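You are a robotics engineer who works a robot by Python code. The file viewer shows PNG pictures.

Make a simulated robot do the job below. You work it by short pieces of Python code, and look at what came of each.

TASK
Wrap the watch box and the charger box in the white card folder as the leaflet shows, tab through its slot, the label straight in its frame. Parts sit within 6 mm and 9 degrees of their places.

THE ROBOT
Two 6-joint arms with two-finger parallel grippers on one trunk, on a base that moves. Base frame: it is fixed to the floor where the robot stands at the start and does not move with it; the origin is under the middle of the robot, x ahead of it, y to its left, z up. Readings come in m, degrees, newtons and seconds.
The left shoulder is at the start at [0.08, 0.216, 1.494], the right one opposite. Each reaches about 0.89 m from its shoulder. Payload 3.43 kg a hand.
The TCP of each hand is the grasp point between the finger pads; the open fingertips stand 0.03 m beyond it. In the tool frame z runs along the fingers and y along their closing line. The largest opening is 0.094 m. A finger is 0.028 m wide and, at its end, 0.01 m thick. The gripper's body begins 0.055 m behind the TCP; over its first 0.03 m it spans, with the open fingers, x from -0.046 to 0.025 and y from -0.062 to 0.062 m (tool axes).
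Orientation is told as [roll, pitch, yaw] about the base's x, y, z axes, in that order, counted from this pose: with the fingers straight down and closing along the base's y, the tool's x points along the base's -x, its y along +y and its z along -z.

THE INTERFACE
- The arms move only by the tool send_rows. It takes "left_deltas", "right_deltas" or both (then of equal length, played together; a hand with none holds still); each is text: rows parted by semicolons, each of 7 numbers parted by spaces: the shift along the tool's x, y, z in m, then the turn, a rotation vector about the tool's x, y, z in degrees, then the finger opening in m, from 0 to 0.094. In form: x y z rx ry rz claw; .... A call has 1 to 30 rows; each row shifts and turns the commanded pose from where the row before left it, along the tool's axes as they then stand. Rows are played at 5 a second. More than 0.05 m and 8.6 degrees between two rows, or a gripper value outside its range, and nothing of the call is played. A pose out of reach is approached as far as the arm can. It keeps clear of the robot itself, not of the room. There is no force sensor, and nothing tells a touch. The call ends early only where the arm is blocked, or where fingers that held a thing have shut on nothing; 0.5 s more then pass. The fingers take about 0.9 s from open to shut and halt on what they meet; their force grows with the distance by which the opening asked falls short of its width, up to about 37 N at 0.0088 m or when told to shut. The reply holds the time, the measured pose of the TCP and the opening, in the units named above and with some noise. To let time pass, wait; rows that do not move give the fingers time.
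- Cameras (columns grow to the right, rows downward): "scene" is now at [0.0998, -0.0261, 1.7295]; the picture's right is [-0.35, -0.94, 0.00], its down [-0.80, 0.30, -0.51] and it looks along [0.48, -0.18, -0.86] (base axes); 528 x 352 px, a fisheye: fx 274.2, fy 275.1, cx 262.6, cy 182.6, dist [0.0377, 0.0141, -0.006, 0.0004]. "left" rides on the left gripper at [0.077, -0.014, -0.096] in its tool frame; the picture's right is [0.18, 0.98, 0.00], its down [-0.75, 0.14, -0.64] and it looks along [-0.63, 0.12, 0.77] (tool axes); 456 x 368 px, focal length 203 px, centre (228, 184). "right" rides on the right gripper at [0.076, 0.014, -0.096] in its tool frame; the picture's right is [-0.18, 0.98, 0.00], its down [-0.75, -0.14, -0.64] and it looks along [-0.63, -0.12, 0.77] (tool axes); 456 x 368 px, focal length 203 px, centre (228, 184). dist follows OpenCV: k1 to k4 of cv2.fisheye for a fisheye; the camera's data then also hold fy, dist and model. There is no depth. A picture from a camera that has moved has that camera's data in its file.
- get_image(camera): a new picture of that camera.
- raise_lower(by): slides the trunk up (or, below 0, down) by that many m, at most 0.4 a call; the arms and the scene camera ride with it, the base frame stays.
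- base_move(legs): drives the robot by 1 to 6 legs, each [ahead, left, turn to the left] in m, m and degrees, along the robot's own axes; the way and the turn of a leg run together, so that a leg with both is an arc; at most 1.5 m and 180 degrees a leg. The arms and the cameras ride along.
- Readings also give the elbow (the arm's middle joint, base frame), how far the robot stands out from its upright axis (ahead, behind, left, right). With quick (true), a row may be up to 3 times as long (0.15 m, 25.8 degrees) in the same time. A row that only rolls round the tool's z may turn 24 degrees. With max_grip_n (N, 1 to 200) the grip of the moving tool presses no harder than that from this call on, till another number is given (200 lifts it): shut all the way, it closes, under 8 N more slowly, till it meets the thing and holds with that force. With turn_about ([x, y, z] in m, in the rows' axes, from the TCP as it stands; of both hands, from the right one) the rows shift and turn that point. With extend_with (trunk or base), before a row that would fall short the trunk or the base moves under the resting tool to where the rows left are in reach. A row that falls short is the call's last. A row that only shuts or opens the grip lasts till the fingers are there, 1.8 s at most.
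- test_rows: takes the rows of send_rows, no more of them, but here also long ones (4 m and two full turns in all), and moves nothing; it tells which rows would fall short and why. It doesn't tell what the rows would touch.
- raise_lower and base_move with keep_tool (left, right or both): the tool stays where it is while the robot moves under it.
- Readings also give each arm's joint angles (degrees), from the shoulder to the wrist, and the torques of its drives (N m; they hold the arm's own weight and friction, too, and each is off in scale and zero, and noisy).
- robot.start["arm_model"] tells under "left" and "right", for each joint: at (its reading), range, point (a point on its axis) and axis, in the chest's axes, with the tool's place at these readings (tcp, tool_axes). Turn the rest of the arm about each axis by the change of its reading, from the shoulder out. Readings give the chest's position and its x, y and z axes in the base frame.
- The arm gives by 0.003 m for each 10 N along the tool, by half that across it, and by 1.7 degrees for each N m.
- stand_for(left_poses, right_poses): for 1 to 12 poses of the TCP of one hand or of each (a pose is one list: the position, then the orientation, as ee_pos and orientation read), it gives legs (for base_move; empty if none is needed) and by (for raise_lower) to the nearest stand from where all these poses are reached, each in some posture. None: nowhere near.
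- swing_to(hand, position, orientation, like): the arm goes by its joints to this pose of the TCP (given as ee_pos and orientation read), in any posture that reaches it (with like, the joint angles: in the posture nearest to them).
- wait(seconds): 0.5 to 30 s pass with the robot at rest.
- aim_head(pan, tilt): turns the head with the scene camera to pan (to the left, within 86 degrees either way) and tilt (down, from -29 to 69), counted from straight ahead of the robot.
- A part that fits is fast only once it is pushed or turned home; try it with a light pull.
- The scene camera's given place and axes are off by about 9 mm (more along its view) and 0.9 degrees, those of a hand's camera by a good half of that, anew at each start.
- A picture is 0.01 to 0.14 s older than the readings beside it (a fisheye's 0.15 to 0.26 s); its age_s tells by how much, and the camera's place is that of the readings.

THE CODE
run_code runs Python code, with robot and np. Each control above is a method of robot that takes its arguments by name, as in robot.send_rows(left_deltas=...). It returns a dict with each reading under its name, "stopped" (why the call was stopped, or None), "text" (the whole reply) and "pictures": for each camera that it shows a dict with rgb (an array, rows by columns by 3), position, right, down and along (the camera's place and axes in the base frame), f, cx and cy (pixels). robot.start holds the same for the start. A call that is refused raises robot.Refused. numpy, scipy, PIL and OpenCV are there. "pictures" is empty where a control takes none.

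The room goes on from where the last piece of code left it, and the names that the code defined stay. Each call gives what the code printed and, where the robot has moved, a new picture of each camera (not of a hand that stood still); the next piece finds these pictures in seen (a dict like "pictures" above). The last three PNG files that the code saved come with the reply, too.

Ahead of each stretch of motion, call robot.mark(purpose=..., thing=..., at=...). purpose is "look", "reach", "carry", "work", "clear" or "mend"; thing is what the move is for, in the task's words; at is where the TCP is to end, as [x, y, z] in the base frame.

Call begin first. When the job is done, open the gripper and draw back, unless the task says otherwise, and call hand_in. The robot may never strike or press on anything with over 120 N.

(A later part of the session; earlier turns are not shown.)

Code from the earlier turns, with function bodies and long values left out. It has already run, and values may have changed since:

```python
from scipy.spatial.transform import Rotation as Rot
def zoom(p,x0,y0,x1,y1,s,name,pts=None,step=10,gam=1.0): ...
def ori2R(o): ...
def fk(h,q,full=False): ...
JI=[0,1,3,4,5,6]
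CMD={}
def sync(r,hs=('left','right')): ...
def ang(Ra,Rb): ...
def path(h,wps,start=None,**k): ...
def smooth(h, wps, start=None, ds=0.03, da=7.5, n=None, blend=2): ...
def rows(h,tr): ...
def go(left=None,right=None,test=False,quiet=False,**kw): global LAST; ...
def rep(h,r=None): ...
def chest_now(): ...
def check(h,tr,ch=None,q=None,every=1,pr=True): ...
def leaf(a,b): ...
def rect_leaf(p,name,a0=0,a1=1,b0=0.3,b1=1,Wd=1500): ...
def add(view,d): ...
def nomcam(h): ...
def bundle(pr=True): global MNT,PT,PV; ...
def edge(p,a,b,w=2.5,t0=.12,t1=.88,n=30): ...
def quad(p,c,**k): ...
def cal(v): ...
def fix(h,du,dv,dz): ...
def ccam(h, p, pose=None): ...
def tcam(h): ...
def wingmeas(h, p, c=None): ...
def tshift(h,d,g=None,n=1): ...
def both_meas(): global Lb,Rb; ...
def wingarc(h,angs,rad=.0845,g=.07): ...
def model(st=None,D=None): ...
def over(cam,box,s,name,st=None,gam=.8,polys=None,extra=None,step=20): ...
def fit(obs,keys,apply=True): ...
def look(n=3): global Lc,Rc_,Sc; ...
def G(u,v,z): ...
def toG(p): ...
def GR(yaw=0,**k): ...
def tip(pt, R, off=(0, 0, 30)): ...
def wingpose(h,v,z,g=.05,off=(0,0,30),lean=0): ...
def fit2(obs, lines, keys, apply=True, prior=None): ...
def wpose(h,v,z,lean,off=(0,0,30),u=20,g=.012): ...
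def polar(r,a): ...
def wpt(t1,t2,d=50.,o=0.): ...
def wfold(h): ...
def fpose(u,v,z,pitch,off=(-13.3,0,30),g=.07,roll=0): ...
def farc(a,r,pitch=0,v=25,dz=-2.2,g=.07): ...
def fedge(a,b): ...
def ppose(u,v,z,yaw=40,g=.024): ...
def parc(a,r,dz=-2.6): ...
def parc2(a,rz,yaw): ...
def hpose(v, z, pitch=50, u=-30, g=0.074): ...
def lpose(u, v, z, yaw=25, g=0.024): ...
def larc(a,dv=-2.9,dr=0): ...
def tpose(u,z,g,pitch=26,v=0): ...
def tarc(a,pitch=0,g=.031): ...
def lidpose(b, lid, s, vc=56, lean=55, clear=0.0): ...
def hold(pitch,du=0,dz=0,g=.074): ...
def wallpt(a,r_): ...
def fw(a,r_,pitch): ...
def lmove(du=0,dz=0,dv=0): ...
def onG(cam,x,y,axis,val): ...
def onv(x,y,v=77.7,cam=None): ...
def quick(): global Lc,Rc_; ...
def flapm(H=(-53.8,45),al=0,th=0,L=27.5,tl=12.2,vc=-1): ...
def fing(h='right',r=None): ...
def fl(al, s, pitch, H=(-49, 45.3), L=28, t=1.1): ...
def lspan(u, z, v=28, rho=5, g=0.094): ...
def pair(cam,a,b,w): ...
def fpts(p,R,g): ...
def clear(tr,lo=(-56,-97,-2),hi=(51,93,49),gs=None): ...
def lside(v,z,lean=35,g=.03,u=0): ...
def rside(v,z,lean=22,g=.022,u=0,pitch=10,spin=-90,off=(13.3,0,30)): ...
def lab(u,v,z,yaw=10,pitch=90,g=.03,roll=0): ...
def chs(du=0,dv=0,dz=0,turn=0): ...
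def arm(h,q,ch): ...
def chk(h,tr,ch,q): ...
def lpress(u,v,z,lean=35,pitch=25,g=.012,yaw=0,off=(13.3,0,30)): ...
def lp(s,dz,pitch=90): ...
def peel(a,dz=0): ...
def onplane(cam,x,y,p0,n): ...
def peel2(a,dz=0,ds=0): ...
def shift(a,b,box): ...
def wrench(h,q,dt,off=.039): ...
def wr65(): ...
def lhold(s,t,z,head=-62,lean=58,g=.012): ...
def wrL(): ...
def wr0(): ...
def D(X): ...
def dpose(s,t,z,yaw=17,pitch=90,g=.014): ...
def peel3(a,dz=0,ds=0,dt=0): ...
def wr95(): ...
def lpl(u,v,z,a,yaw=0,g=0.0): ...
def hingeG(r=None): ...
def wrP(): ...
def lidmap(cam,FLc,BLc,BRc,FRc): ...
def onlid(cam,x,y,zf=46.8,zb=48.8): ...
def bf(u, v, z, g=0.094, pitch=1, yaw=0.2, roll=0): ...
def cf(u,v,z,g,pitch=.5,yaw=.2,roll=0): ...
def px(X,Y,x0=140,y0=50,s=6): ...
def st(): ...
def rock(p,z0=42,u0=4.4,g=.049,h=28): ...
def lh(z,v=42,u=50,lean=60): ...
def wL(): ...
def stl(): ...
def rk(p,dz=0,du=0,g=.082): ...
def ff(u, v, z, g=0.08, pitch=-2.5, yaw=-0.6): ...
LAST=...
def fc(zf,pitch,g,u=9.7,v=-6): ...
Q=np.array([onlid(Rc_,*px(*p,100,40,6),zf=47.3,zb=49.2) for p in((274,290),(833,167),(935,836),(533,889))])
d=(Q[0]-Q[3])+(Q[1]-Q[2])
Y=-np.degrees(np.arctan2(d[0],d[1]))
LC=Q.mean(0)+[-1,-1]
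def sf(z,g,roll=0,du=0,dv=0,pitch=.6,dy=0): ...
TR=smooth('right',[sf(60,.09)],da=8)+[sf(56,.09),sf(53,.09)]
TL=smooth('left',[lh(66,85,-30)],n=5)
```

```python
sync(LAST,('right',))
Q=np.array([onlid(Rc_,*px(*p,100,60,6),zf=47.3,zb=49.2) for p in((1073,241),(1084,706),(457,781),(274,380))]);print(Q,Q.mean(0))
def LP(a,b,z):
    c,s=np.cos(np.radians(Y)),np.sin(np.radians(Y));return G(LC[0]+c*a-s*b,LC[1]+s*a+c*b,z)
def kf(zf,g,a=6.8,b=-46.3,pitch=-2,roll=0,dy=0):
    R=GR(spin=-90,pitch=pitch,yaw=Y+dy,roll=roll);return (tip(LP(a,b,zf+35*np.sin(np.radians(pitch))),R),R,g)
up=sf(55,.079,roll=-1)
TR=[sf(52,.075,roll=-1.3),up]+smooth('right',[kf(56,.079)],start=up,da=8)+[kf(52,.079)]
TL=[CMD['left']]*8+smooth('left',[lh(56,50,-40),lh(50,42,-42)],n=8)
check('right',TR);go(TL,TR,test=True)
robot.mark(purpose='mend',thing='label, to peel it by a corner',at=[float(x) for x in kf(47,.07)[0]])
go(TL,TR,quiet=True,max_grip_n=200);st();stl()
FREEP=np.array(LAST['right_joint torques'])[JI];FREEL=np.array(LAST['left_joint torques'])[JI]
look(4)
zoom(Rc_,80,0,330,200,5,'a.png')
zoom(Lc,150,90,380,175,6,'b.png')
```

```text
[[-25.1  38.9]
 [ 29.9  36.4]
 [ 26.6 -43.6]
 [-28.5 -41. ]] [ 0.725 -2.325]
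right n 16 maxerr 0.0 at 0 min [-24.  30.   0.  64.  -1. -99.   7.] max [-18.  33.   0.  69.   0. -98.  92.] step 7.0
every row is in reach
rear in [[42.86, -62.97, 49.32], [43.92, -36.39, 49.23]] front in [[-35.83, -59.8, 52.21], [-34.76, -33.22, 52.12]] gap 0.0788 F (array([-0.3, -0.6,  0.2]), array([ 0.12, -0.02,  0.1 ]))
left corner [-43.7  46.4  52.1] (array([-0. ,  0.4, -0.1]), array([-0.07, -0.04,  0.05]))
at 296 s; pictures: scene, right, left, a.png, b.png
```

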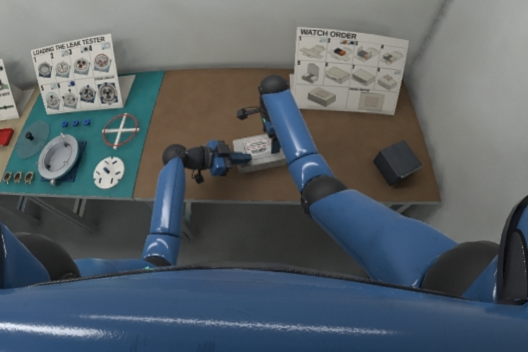

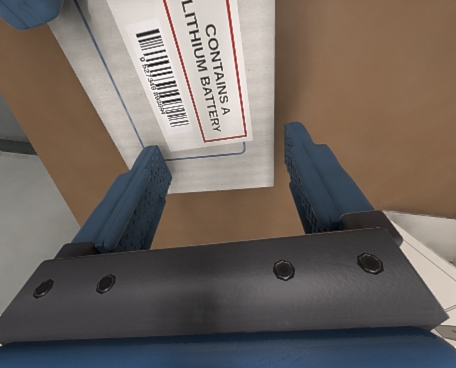

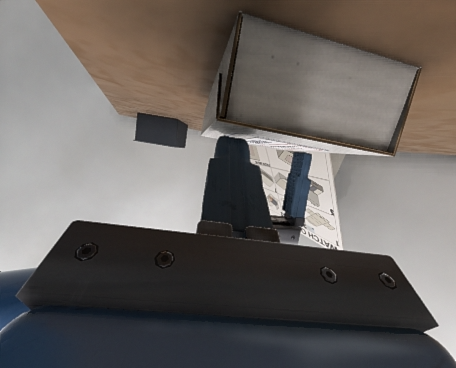

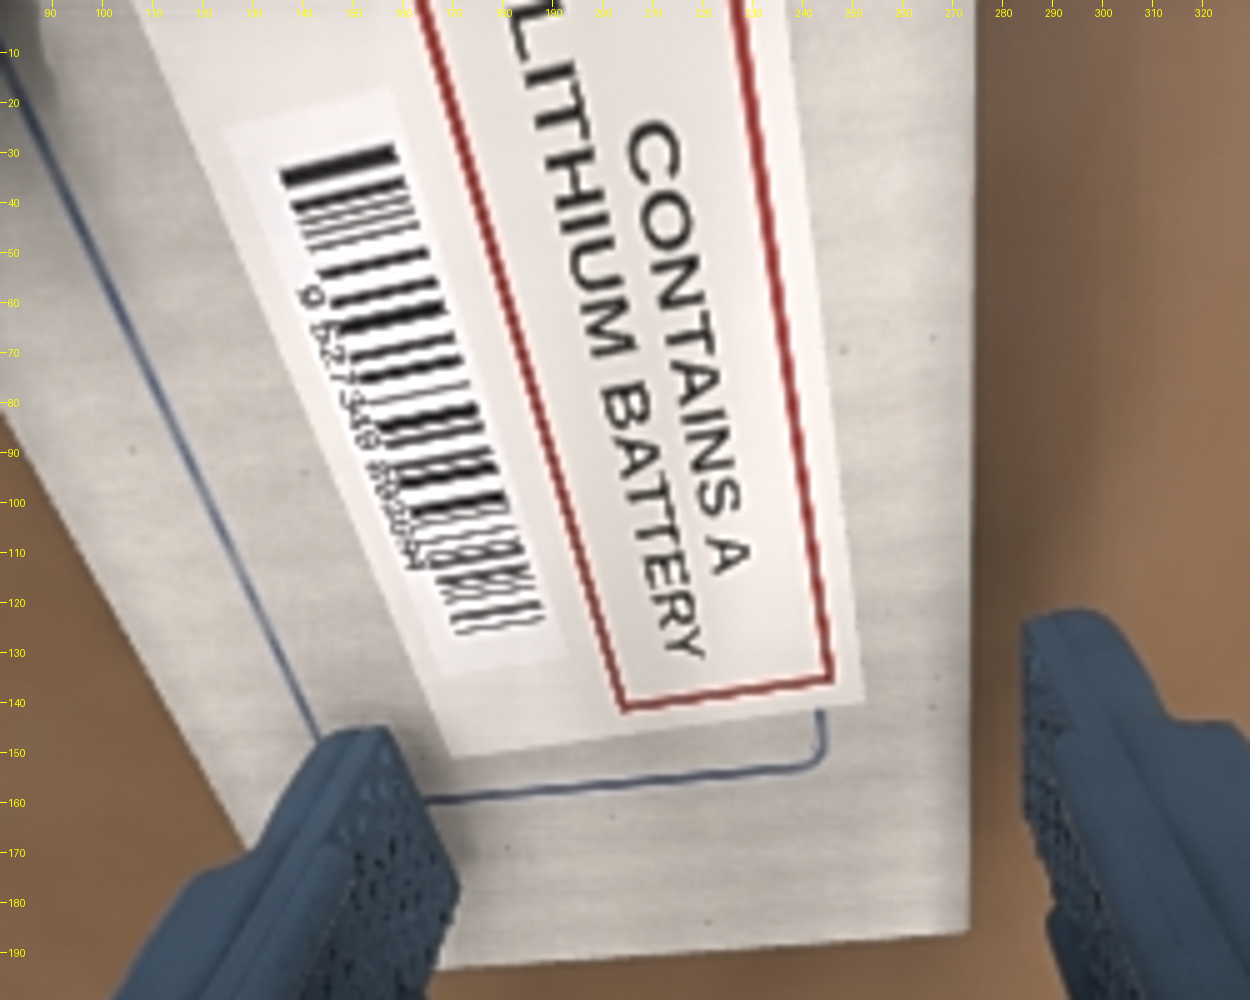

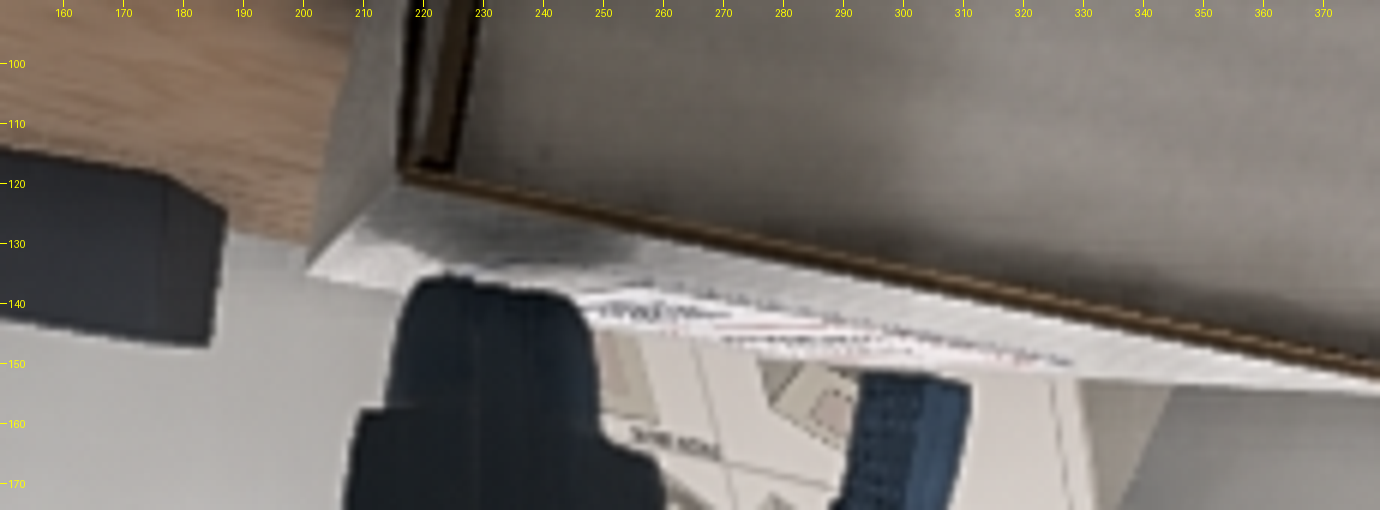

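```python
for n,p in dict(lFR=(453,758),lF=(140,5),lBR=(865,703),lidBR=(968,931),lidB=(975,5)).items(): print(n,onlid(Rc_,*px(*p,80,0,5),zf=47.3,zb=49.2))
go([lh(z,42,-42) for z in(48,46,43.5,41)],[kf(z,.074) for z in(50.5,49,47.5,46.2)],max_grip_n=200,quiet=True);st();stl()
go(None,[kf(46.1,.0605)],max_grip_n=14,quiet=True);st()
if LAST['right_finger_gap']>.068:
    go(None,[kf(44.5,.0605)],max_grip_n=200,quiet=True);st()
quick()
zoom(Rc_,120,80,300,200,8,'a.png')
```

```text
lFR [-29.8 -41.1]
lF [-26.   36.2]
lBR [ 26.1 -43.5]
lidBR [ 35.6 -84.1]
lidB [44.9 19.7]
rear in [[40.32, -62.37, 45.11], [41.38, -35.79, 45.02]] front in [[-33.37, -59.4, 47.82], [-32.31, -32.82, 47.73]] gap 0.0738 F (array([ 0.2,  0.8, -4. ]), array([-0.05,  0.07, -0.07]))
left corner [-42.3  46.4  48.9] (array([  0.8,   0.4, -11.7]), array([-0.  ,  0.02, -0.02]))
rear in [[37.95, -62.29, 45.08], [39.06, -35.71, 44.98]] front in [[-31.43, -59.37, 47.87], [-30.32, -32.79, 47.77]] gap 0.0695 F (array([ 1.5,  0.4, -4.2]), array([-0.11,  0.07, -0.07]))
rear in [[37.6, -62.36, 45.09], [38.71, -35.78, 45.0]] front in [[-31.19, -59.47, 47.85], [-30.07, -32.89, 47.76]] gap 0.0689 F (array([ 2.1, -0.1, -5.4]), array([ 0.  ,  0.05, -0.07]))
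at 304 s; pictures: scene, right, left, a.png
```

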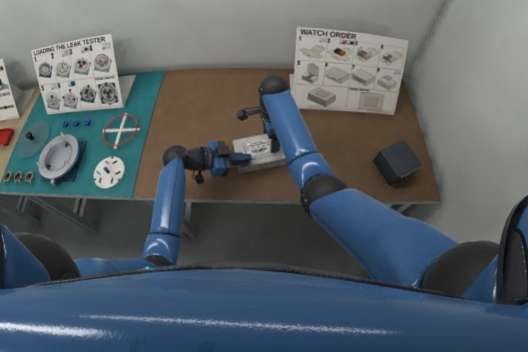

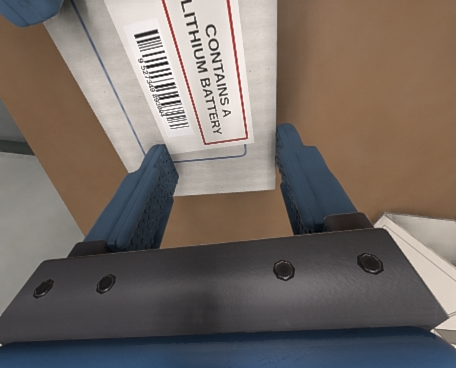

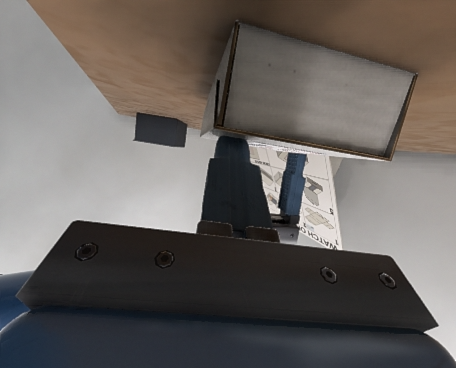

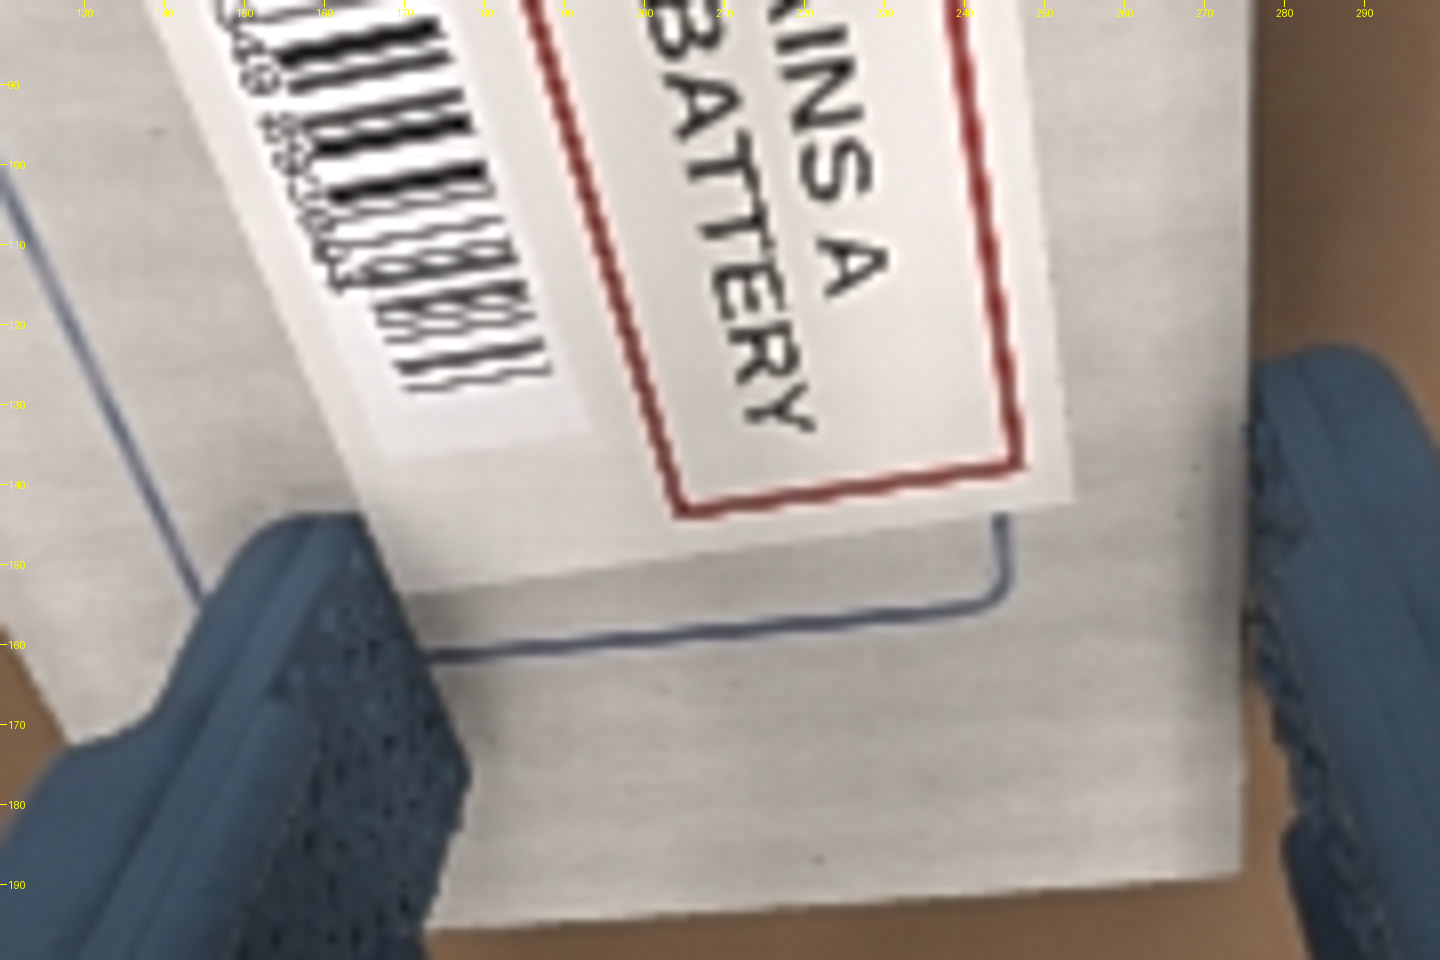

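```python
p0,Rq,_=CMD['right'];gp=LAST['right_finger_gap']/2
A_=p0+Rq@[-.0133,-gp,.03];B_=p0+Rq@[.0133,gp,.03];print(toG(A_),toG(B_))
ax_=B_-A_;ax_[2]=0;ax_/=np.linalg.norm(ax_)
def lev(a,g=.0605,dz=0):
    Q=Rot.from_rotvec(ax_*np.radians(a)).as_matrix();return (A_+Q@(p0-A_)+[0,0,dz/1000],Q@Rq,g)
robot.mark(purpose='mend',thing='label, to lever its corner up',at=[float(x) for x in lev(7)[0]])
go(None,[lev(7,dz=-1)],quiet=True);st();stl()
quick()
zoom(Rc_,120,80,300,200,8,'a.png')
zoom(Lc,200,110,340,170,9,'b.png')
```

```text
[-30.4633 -59.4991  44.4808] [ 39.422  -35.7288  42.0762]
rear in [[34.19, -61.55, 42.37], [35.43, -35.13, 45.25]] front in [[-26.23, -59.28, 47.74], [-24.99, -32.87, 50.61]] gap 0.0607 F (array([ 0.6,  1.5, -6.4]), array([-0.03,  0.02, -0.05]))
left corner [-42.   46.3  48.8] (array([  0.1,  -0.8, -11.4]), array([-0.01,  0.02, -0.02]))
at 306 s; pictures: scene, right, a.png, b.png
```

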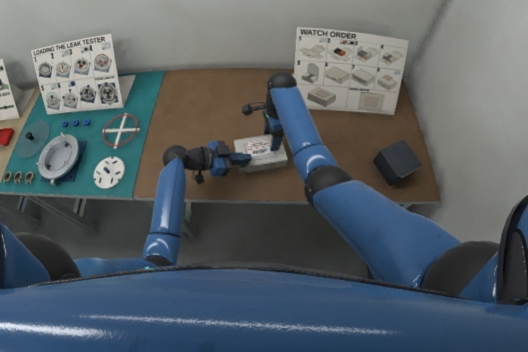

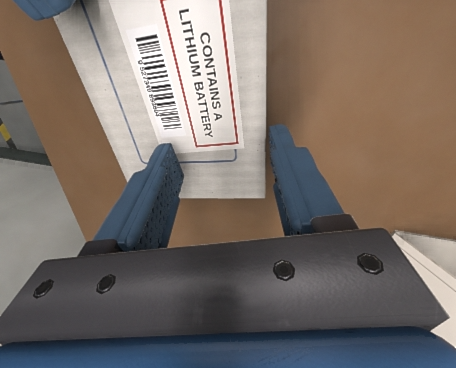

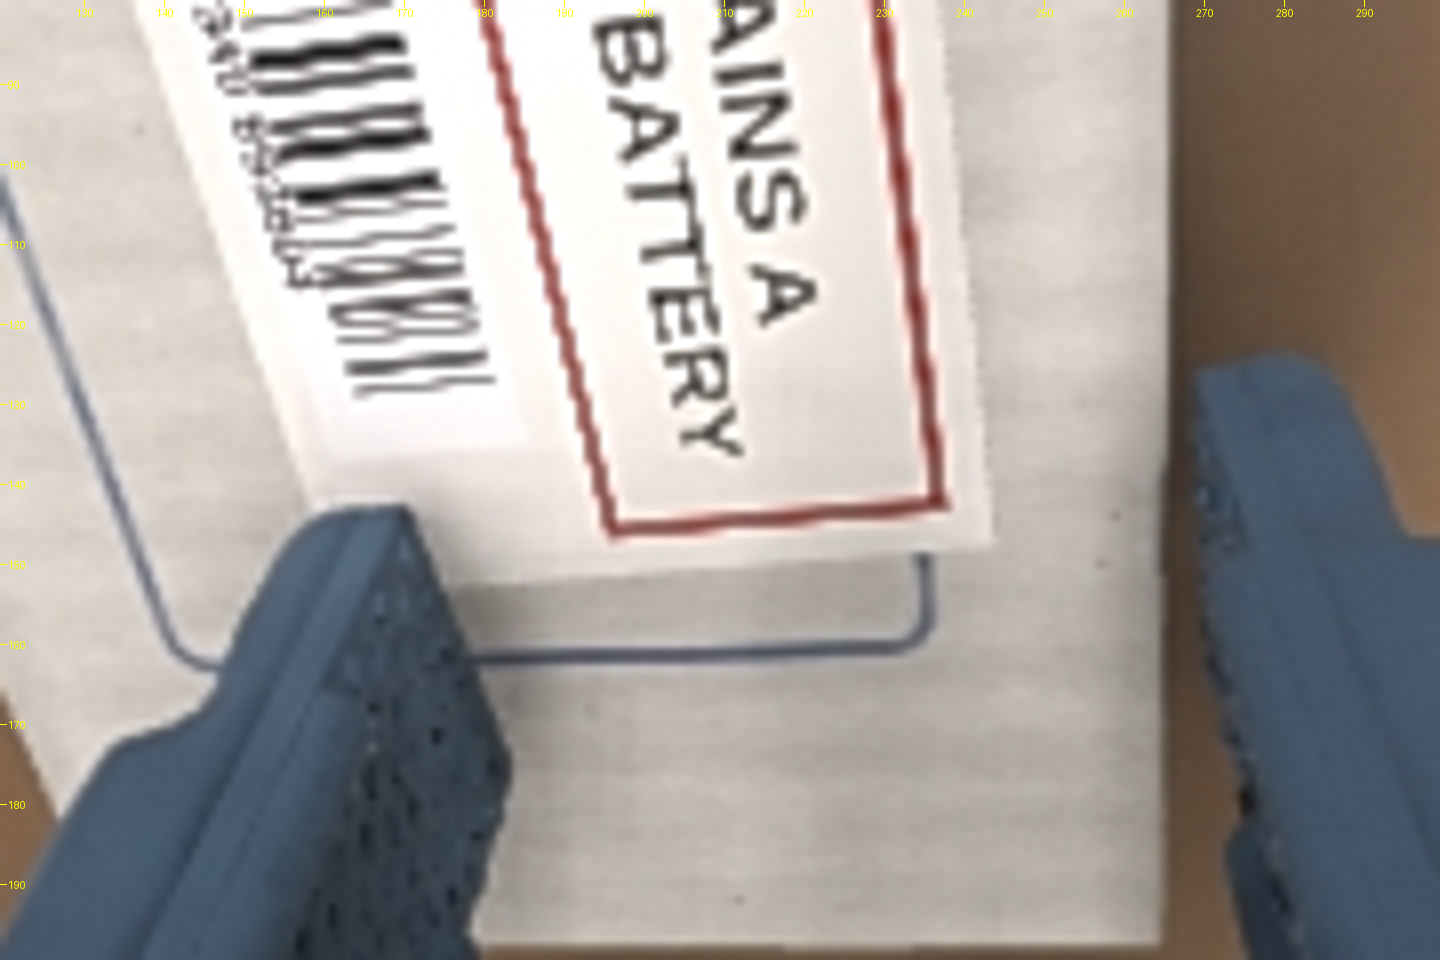

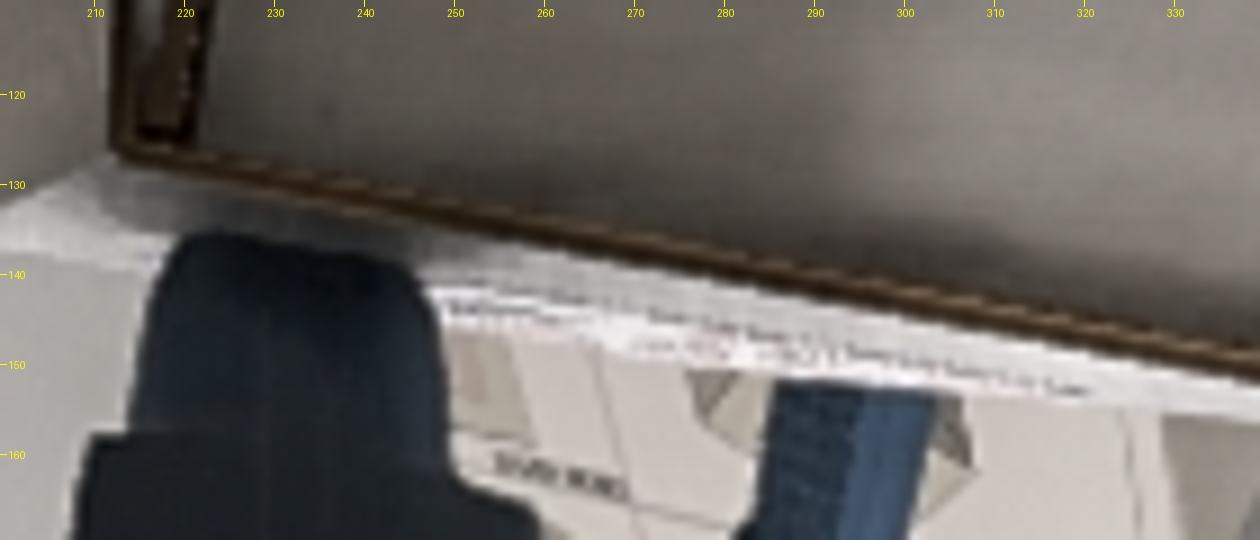

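```python
def wrG(h='right',free=None):
    q=np.array(LAST[h+'_joint angles'],float);dt=np.array(LAST[h+'_joint torques'])[JI]-(FREEP if free is None else free)
    cp,cR=chest_now();p0,R0=fk(h,q);p0=p0+R0@[0,0,.03];J=[]
    for i in JI:
        qq=q.copy();qq[i]+=.01;p1,R1=fk(h,qq);p1=p1+R1@[0,0,.03]
        J.append(np.r_[cR@(p1-p0),cR@Rot.from_matrix(R1@R0.T).as_rotvec()]/np.radians(.01))
    J=np.array(J);sg=np.array([.5,1.2,.6,.2,.2,.06])
    A=np.r_[J/sg[:,None],np.c_[np.zeros((3,3)),np.eye(3)/2.]];w=np.linalg.lstsq(A,np.r_[dt/sg,0,0,0],rcond=None)[0]
    B=np.array([G(1000,0,0)-G(0,0,0),G(0,1000,0)-G(0,0,0),[0,0,1]]);return (B@w[:3]).round(1),(B@w[3:]).round(2)
Q=[onlid(Rc_,*px(*p,120,80,8),zf=47.3,zb=49.2) for p in((135,5),(315,505),(940,5),(993,547),(1170,5),(1162,943))];print(np.array(Q))
d=Q[0]-Q[1]+Q[2]-Q[3];Y=-np.degrees(np.arctan2(d[0],d[1]));c,s=np.cos(np.radians(Y)),np.sin(np.radians(Y))
LC=Q[3]-np.array([c*28+s*40,s*28-c*40])+[-.3,0];print(Y,LC)
```

```text
[[-31.5   3.9]
 [-34.1 -33.7]
 [ 24.2  -7.7]
 [ 20.8 -46.5]
 [ 39.  -10.8]
 [ 29.1 -87.7]]
-4.490451921116328 [-4.2823 -4.4306]
at 306 s; pictures: none, as the robot has not moved
```

```python
Y=-4.2;LC=LC+[0,.6]
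robot.mark(purpose='mend',thing='label, to lever its corner up',at=[float(x) for x in kf(47,.07)[0]])
go(None,[lev(6.5,.078,dz=3),kf(51.5,.078,roll=4,a=9),kf(51.5,.078,roll=2),kf(51,.078),kf(50,.076),kf(48,.076),kf(46.2,.076)],max_grip_n=200,quiet=True);st()
go(None,[kf(46.1,.0605)],max_grip_n=14,quiet=True);st()
if LAST['right_finger_gap']>.068:
    go(None,[kf(44,.0605)],max_grip_n=30,quiet=True);st();print(wrG())
quick()
zoom(Rc_,120,80,300,200,8,'a.png')
```

```text
rear in [[33.9, -66.79, 44.28], [35.89, -40.26, 44.23]] front in [[-40.93, -61.16, 47.42], [-38.93, -34.63, 47.38]] gap 0.0751 F (array([ 2.6,  0.2, -4.1]), array([-0.05,  0.08, -0.1 ]))
rear in [[31.91, -66.62, 46.47], [33.95, -40.1, 46.43]] front in [[-37.24, -61.3, 49.01], [-35.2, -34.77, 48.97]] gap 0.0694 F (array([ 1.8,  0.1, -3.5]), array([-0.08,  0.04, -0.04]))
rear in [[31.58, -66.64, 46.38], [33.62, -40.11, 46.33]] front in [[-37.17, -61.34, 48.91], [-35.13, -34.82, 48.86]] gap 0.069 F (array([ 2.3,  0. , -8. ]), array([-0.03,  0.07, -0.05]))
(array([ 5.8,  0.2, -8.8]), array([-0.05,  0.9 , -0.05]))
at 314 s; pictures: scene, right, a.png
```

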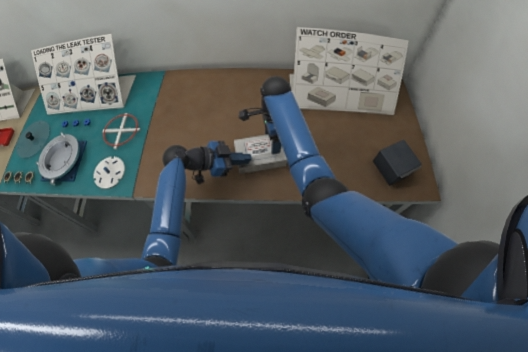

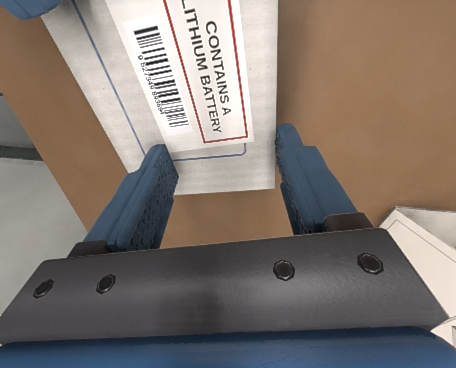

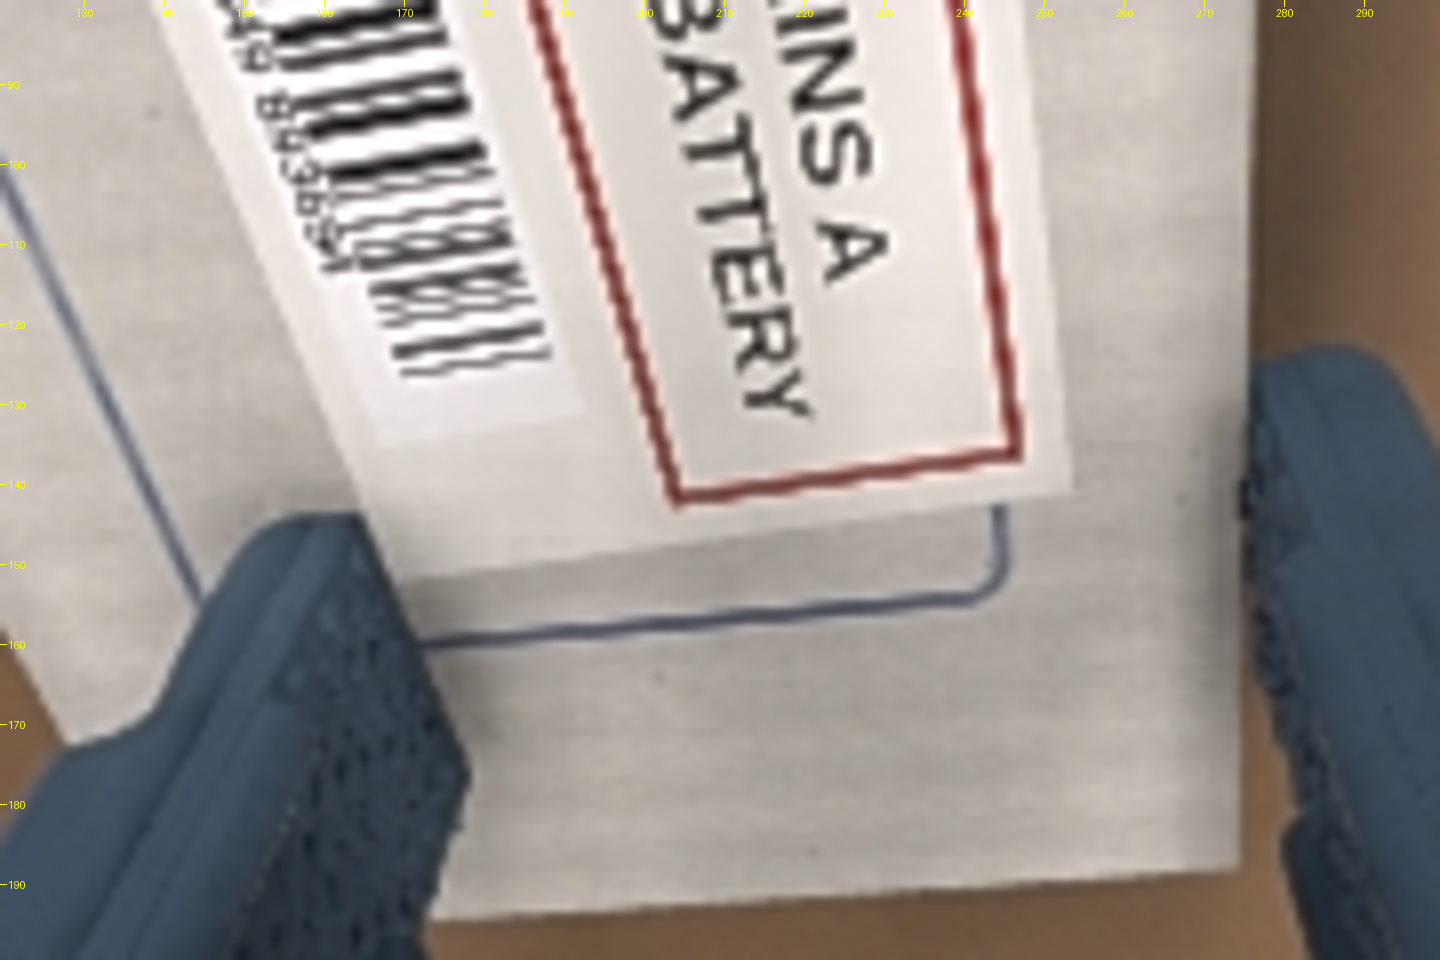

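```python
p0,Rq,_=CMD['right'];gp=LAST['right_finger_gap']/2
A_=p0+Rq@[-.0133,-gp,.03];B_=p0+Rq@[.0133,gp,.03]
ax_=B_-A_;ax_[2]=0;ax_/=np.linalg.norm(ax_)
Rm0=ori2R(LAST['right_orientation']);print(LAST['right_joint torques'],LAST['right_joint angles'])
for a in(.5,1,1.5,2,2.5,3,3.6,4.4):
    go(None,[lev(a)],max_grip_n=30,quiet=True)
    print(a,LAST['time'],round(np.degrees(Rot.from_matrix(ori2R(LAST['right_orientation'])@Rm0.T).as_rotvec())@ax_,2),LAST['right_finger_gap'],wrG(),LAST['right_joint torques'],LAST['right_joint angles'])
    if LAST['right_finger_gap']<.0675 or LAST['stopped']: break
quick()
zoom(Rc_,120,80,300,200,8,'a.png')
```

```text
[0.48, 16.68, 0.04, 4.37, 0.13, 0.38, 0.03] [-18.1, 32.3, 0.0, 63.5, 0.1, -97.9, 93.4]
0.5 316.6 0.0 0.0689 (array([ 4.6,  0.4, -8.2]), array([-0.09,  0.58, -0.12])) [0.48, 16.54, 0.29, 4.6, 0.12, 0.41, 0.1] [-18.1, 32.3, 0.0, 63.5, 0.1, -97.9, 93.4]
1 317.2 0.6 0.0689 (array([ 1.5,  1.2, -8.3]), array([ 0.03,  0.27, -0.13])) [0.09, 15.13, 0.17, 4.21, 0.4, 0.01, 0.11] [-17.8, 32.3, 0.0, 63.3, 0.7, -98.0, 93.3]
1.5 317.7 1.13 0.0689 (array([ 4.2,  0.3, -8.4]), array([ 0.24,  0.92, -0.07])) [0.46, 16.02, 0.21, 4.08, 0.4, -0.02, 0.06] [-17.6, 32.4, 0.0, 63.2, 1.2, -98.1, 93.1]
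2 318.2 1.67 0.0689 (array([ 3.5,  0.4, -7.8]), array([ 0.23,  0.76, -0.05])) [0.43, 16.11, -0.02, 4.3, 0.39, -0.02, 0.04] [-17.4, 32.6, 0.0, 62.9, 1.7, -98.1, 93.0]
2.5 318.6 1.99 0.0689 (array([ 2.8,  0.5, -7.4]), array([0.18, 0.58, 0.01])) [0.29, 16.06, -0.19, 4.45, 0.37, 0.0, -0.02] [-17.3, 32.7, 0.0, 62.7, 2.0, -98.1, 92.9]
3 319.3 2.8 0.0604 (array([ 2.8,  1. , -8.9]), array([0.22, 0.59, 0.01])) [0.02, 15.27, -0.13, 4.01, 0.5, 0.02, -0.02] [-17.0, 33.2, 0.0, 61.9, 2.6, -98.4, 92.9]
at 319 s; pictures: scene, right, a.png
```

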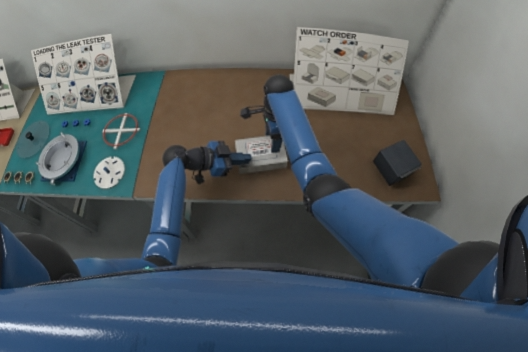

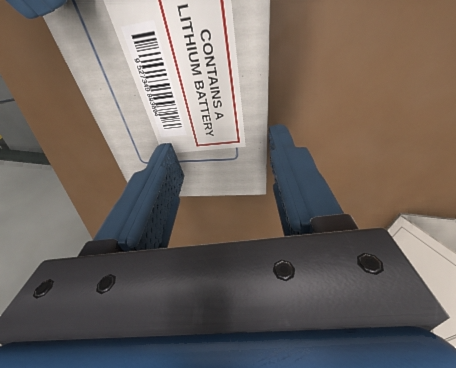

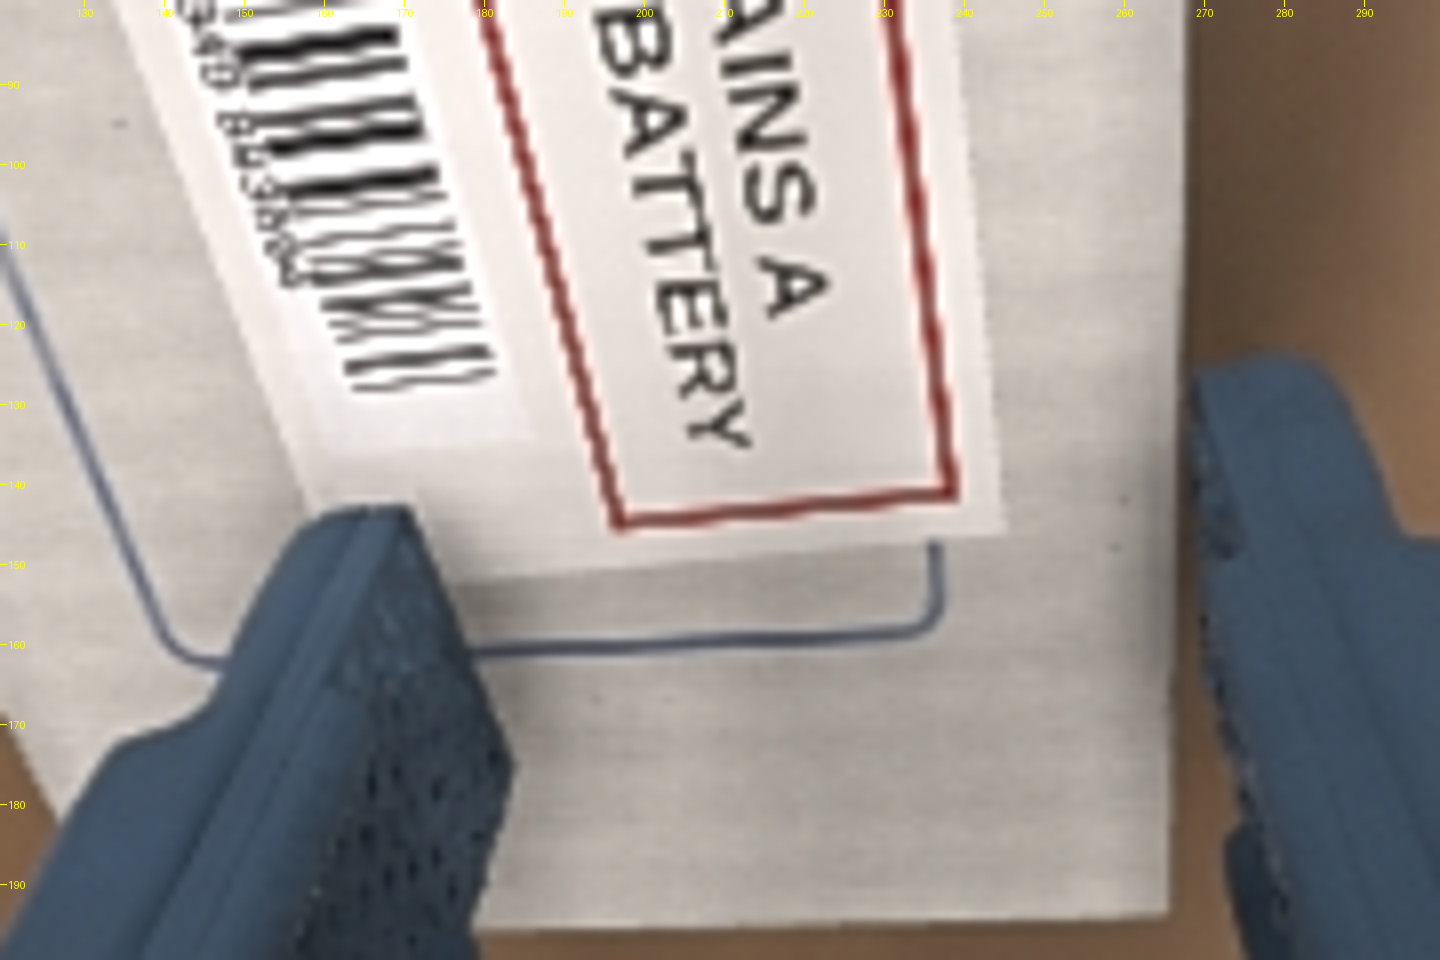

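```python
Q=[onlid(Rc_,*px(*p,120,80,8),zf=47.3,zb=49.2) for p in((120,5),(313,505),(953,5),(1006,532),(1188,5),(1167,912))];print(np.array(Q))
d=Q[0]-Q[1]+Q[2]-Q[3];Y=-np.degrees(np.arctan2(d[0],d[1]))+.2;c,s=np.cos(np.radians(Y)),np.sin(np.radians(Y))
LC=Q[3]-np.array([c*28+s*40,s*28-c*40])+[-.3,.3];print(Y,LC)
robot.mark(purpose='mend',thing='label, to lever its corners up',at=[float(x) for x in kf(47,.056,a=0)[0]])
go(None,[lev(3,.07,dz=3),kf(52,.07,roll=2,a=9),kf(54,.07,roll=1,a=9,pitch=-1),kf(54,.066,a=6,pitch=0),kf(52.5,.064,a=1.5,pitch=.5),kf(51,.064,a=.6,pitch=.7)],max_grip_n=200,quiet=True);st()
FREEP=np.array(LAST['right_joint torques'])[JI]
go(None,[kf(z,.064,a=.6,pitch=.7) for z in(49,47,45)],quiet=True);st()
quick()
zoom(Rc_,120,80,300,200,8,'a.png')
```

```text
[[-34.    4.1]
 [-38.2 -32.5]
 [ 20.1  -9.4]
 [ 15.6 -46.7]
 [ 34.5 -13. ]
 [ 21.9 -87.5]]
-6.514335180952772 [-7.9811 -3.4816]
rear in [[18.02, -68.25, 51.39], [21.12, -41.83, 51.29]] front in [[-45.94, -60.74, 50.71], [-42.84, -34.32, 50.62]] gap 0.0644 F (array([ 0.6, -0. , -2.3]), array([-0.03,  0.05, -0.07]))
rear in [[18.52, -66.14, 48.83], [21.62, -39.72, 48.74]] front in [[-45.34, -58.64, 48.27], [-42.24, -32.22, 48.17]] gap 0.0643 F (array([ 0.9,  1.5, -6.7]), array([-0.1 , -0.07, -0.02]))
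at 322 s; pictures: scene, right, a.png
```

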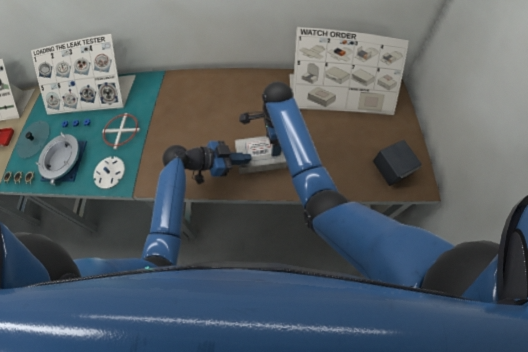

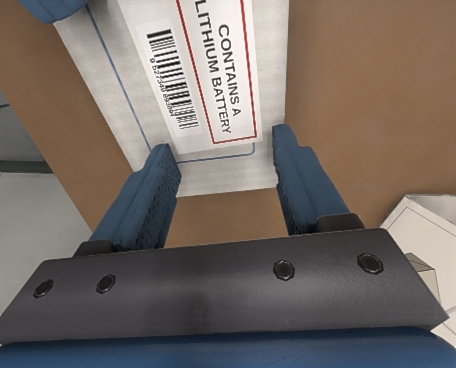

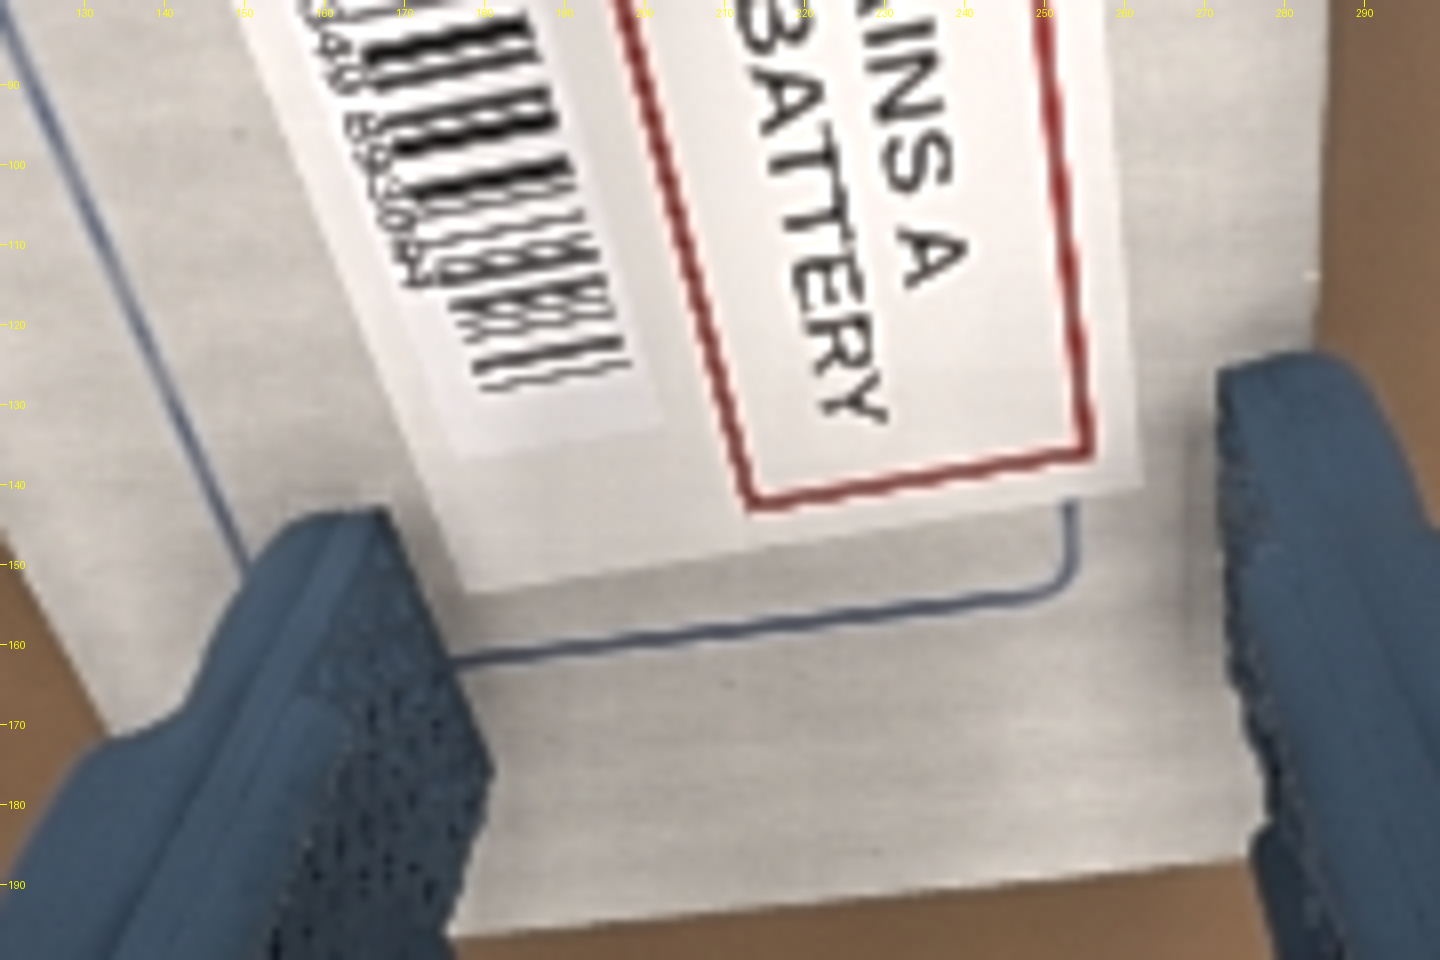

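```python
go(None,[kf(45,.047,a=-1,pitch=.7)],max_grip_n=14,quiet=True);st()
if LAST['right_finger_gap']>.0565: go(None,[kf(45,.047,a=-1,pitch=.7)]*3,max_grip_n=14,quiet=True);st()
if LAST['right_finger_gap']>.055:
    go(None,[kf(45,.047,a=-1.1,pitch=.7)],max_grip_n=200,quiet=True);st()
    p0,Rq,_=CMD['right'];gp=LAST['right_finger_gap']/2
    A_=p0+Rq@[-.0133,-gp,.03];B_=p0+Rq@[-.0133,gp,.03];ax_=(B_-A_)/np.linalg.norm(B_-A_)
    go(None,[lev(a,.047) for a in(2.8,5.2,7.2)],quiet=True);st()
quick()
zoom(Rc_,120,80,300,200,8,'a.png')
zoom(Lc,200,110,340,170,9,'b.png')
```

```text
rear in [[14.2, -65.21, 49.52], [17.31, -38.79, 49.57]] front in [[-41.11, -58.71, 49.03], [-38.01, -32.29, 49.08]] gap 0.0557 F (array([-1.1, -0.7, -5.8]), array([ 0.05, -0.13, -0.  ]))
rear in [[14.07, -65.15, 49.57], [17.17, -38.73, 49.62]] front in [[-41.05, -58.67, 48.99], [-37.94, -32.25, 49.03]] gap 0.0555 F (array([ 0.3,  1.1, -6.6]), array([-0.12, -0.04, -0.05]))
STOPPED time: 325.1
left_ee_pos: [0.557, 0.1069, 0.895]
left_orientation: [0.9, -61.2, -58.7]
left_finger_gap: 0.0003
left_joint angles: [0.3, 2.8, 0.0, 86.9, 59.9, -73.3, -81.4]
left_joint torques: [0.06, 8.61, -0.2, 7.05, 0.42, 0.03, 0.12]
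left_elbow: [0.1525, 0.1837, 1.0303]
right_ee_pos: [0.6452, 0.0208, 0.8999]
right_orientation: [0.3, 5.0, -64.8]
right_finger_gap: 0.0458
right_joint angles: [-16.0, 27.4, 0.0, 72.2, 5.0, -98.8, 94.6]
right_joint torques: [0.83, 17.1, 0.32, 5.56, 0.12, 0.34, 0.08]
right_elbow: [0.3739, -0.1506, 1.0899]
right joints allow a turn about the tool's z of: [70.0, -260.0]
trunk travel left (down, up): [-0.724, 0.116]
robot x, y, heading: [0.0706, -0.0583, 13.0]
stands out: [0.63, 0.384, 0.337, 0.318]
chest position: [0.0707, -0.0553, 1.3928]
chest axes: [[0.9742, 0.2257, 0.0002], [-0.2257, 0.9742, 0.0], [-0.0002, 0.0, 1.0]]
head pan, tilt: [0.0, 64.9]
stopped in row 3 (right hand): the held thing left the tool; the commanded pose is now the measured one
rear in [[8.15, -66.44, 47.97], [11.29, -40.12, 50.29]] front in [[-37.32, -60.99, 47.74], [-34.19, -34.68, 50.05]] gap 0.0458 F (array([ 1.4, -0.3, -3. ]), array([ 0.08, -0.08, -0.03]))
at 325 s; pictures: scene, right, a.png, b.png
```

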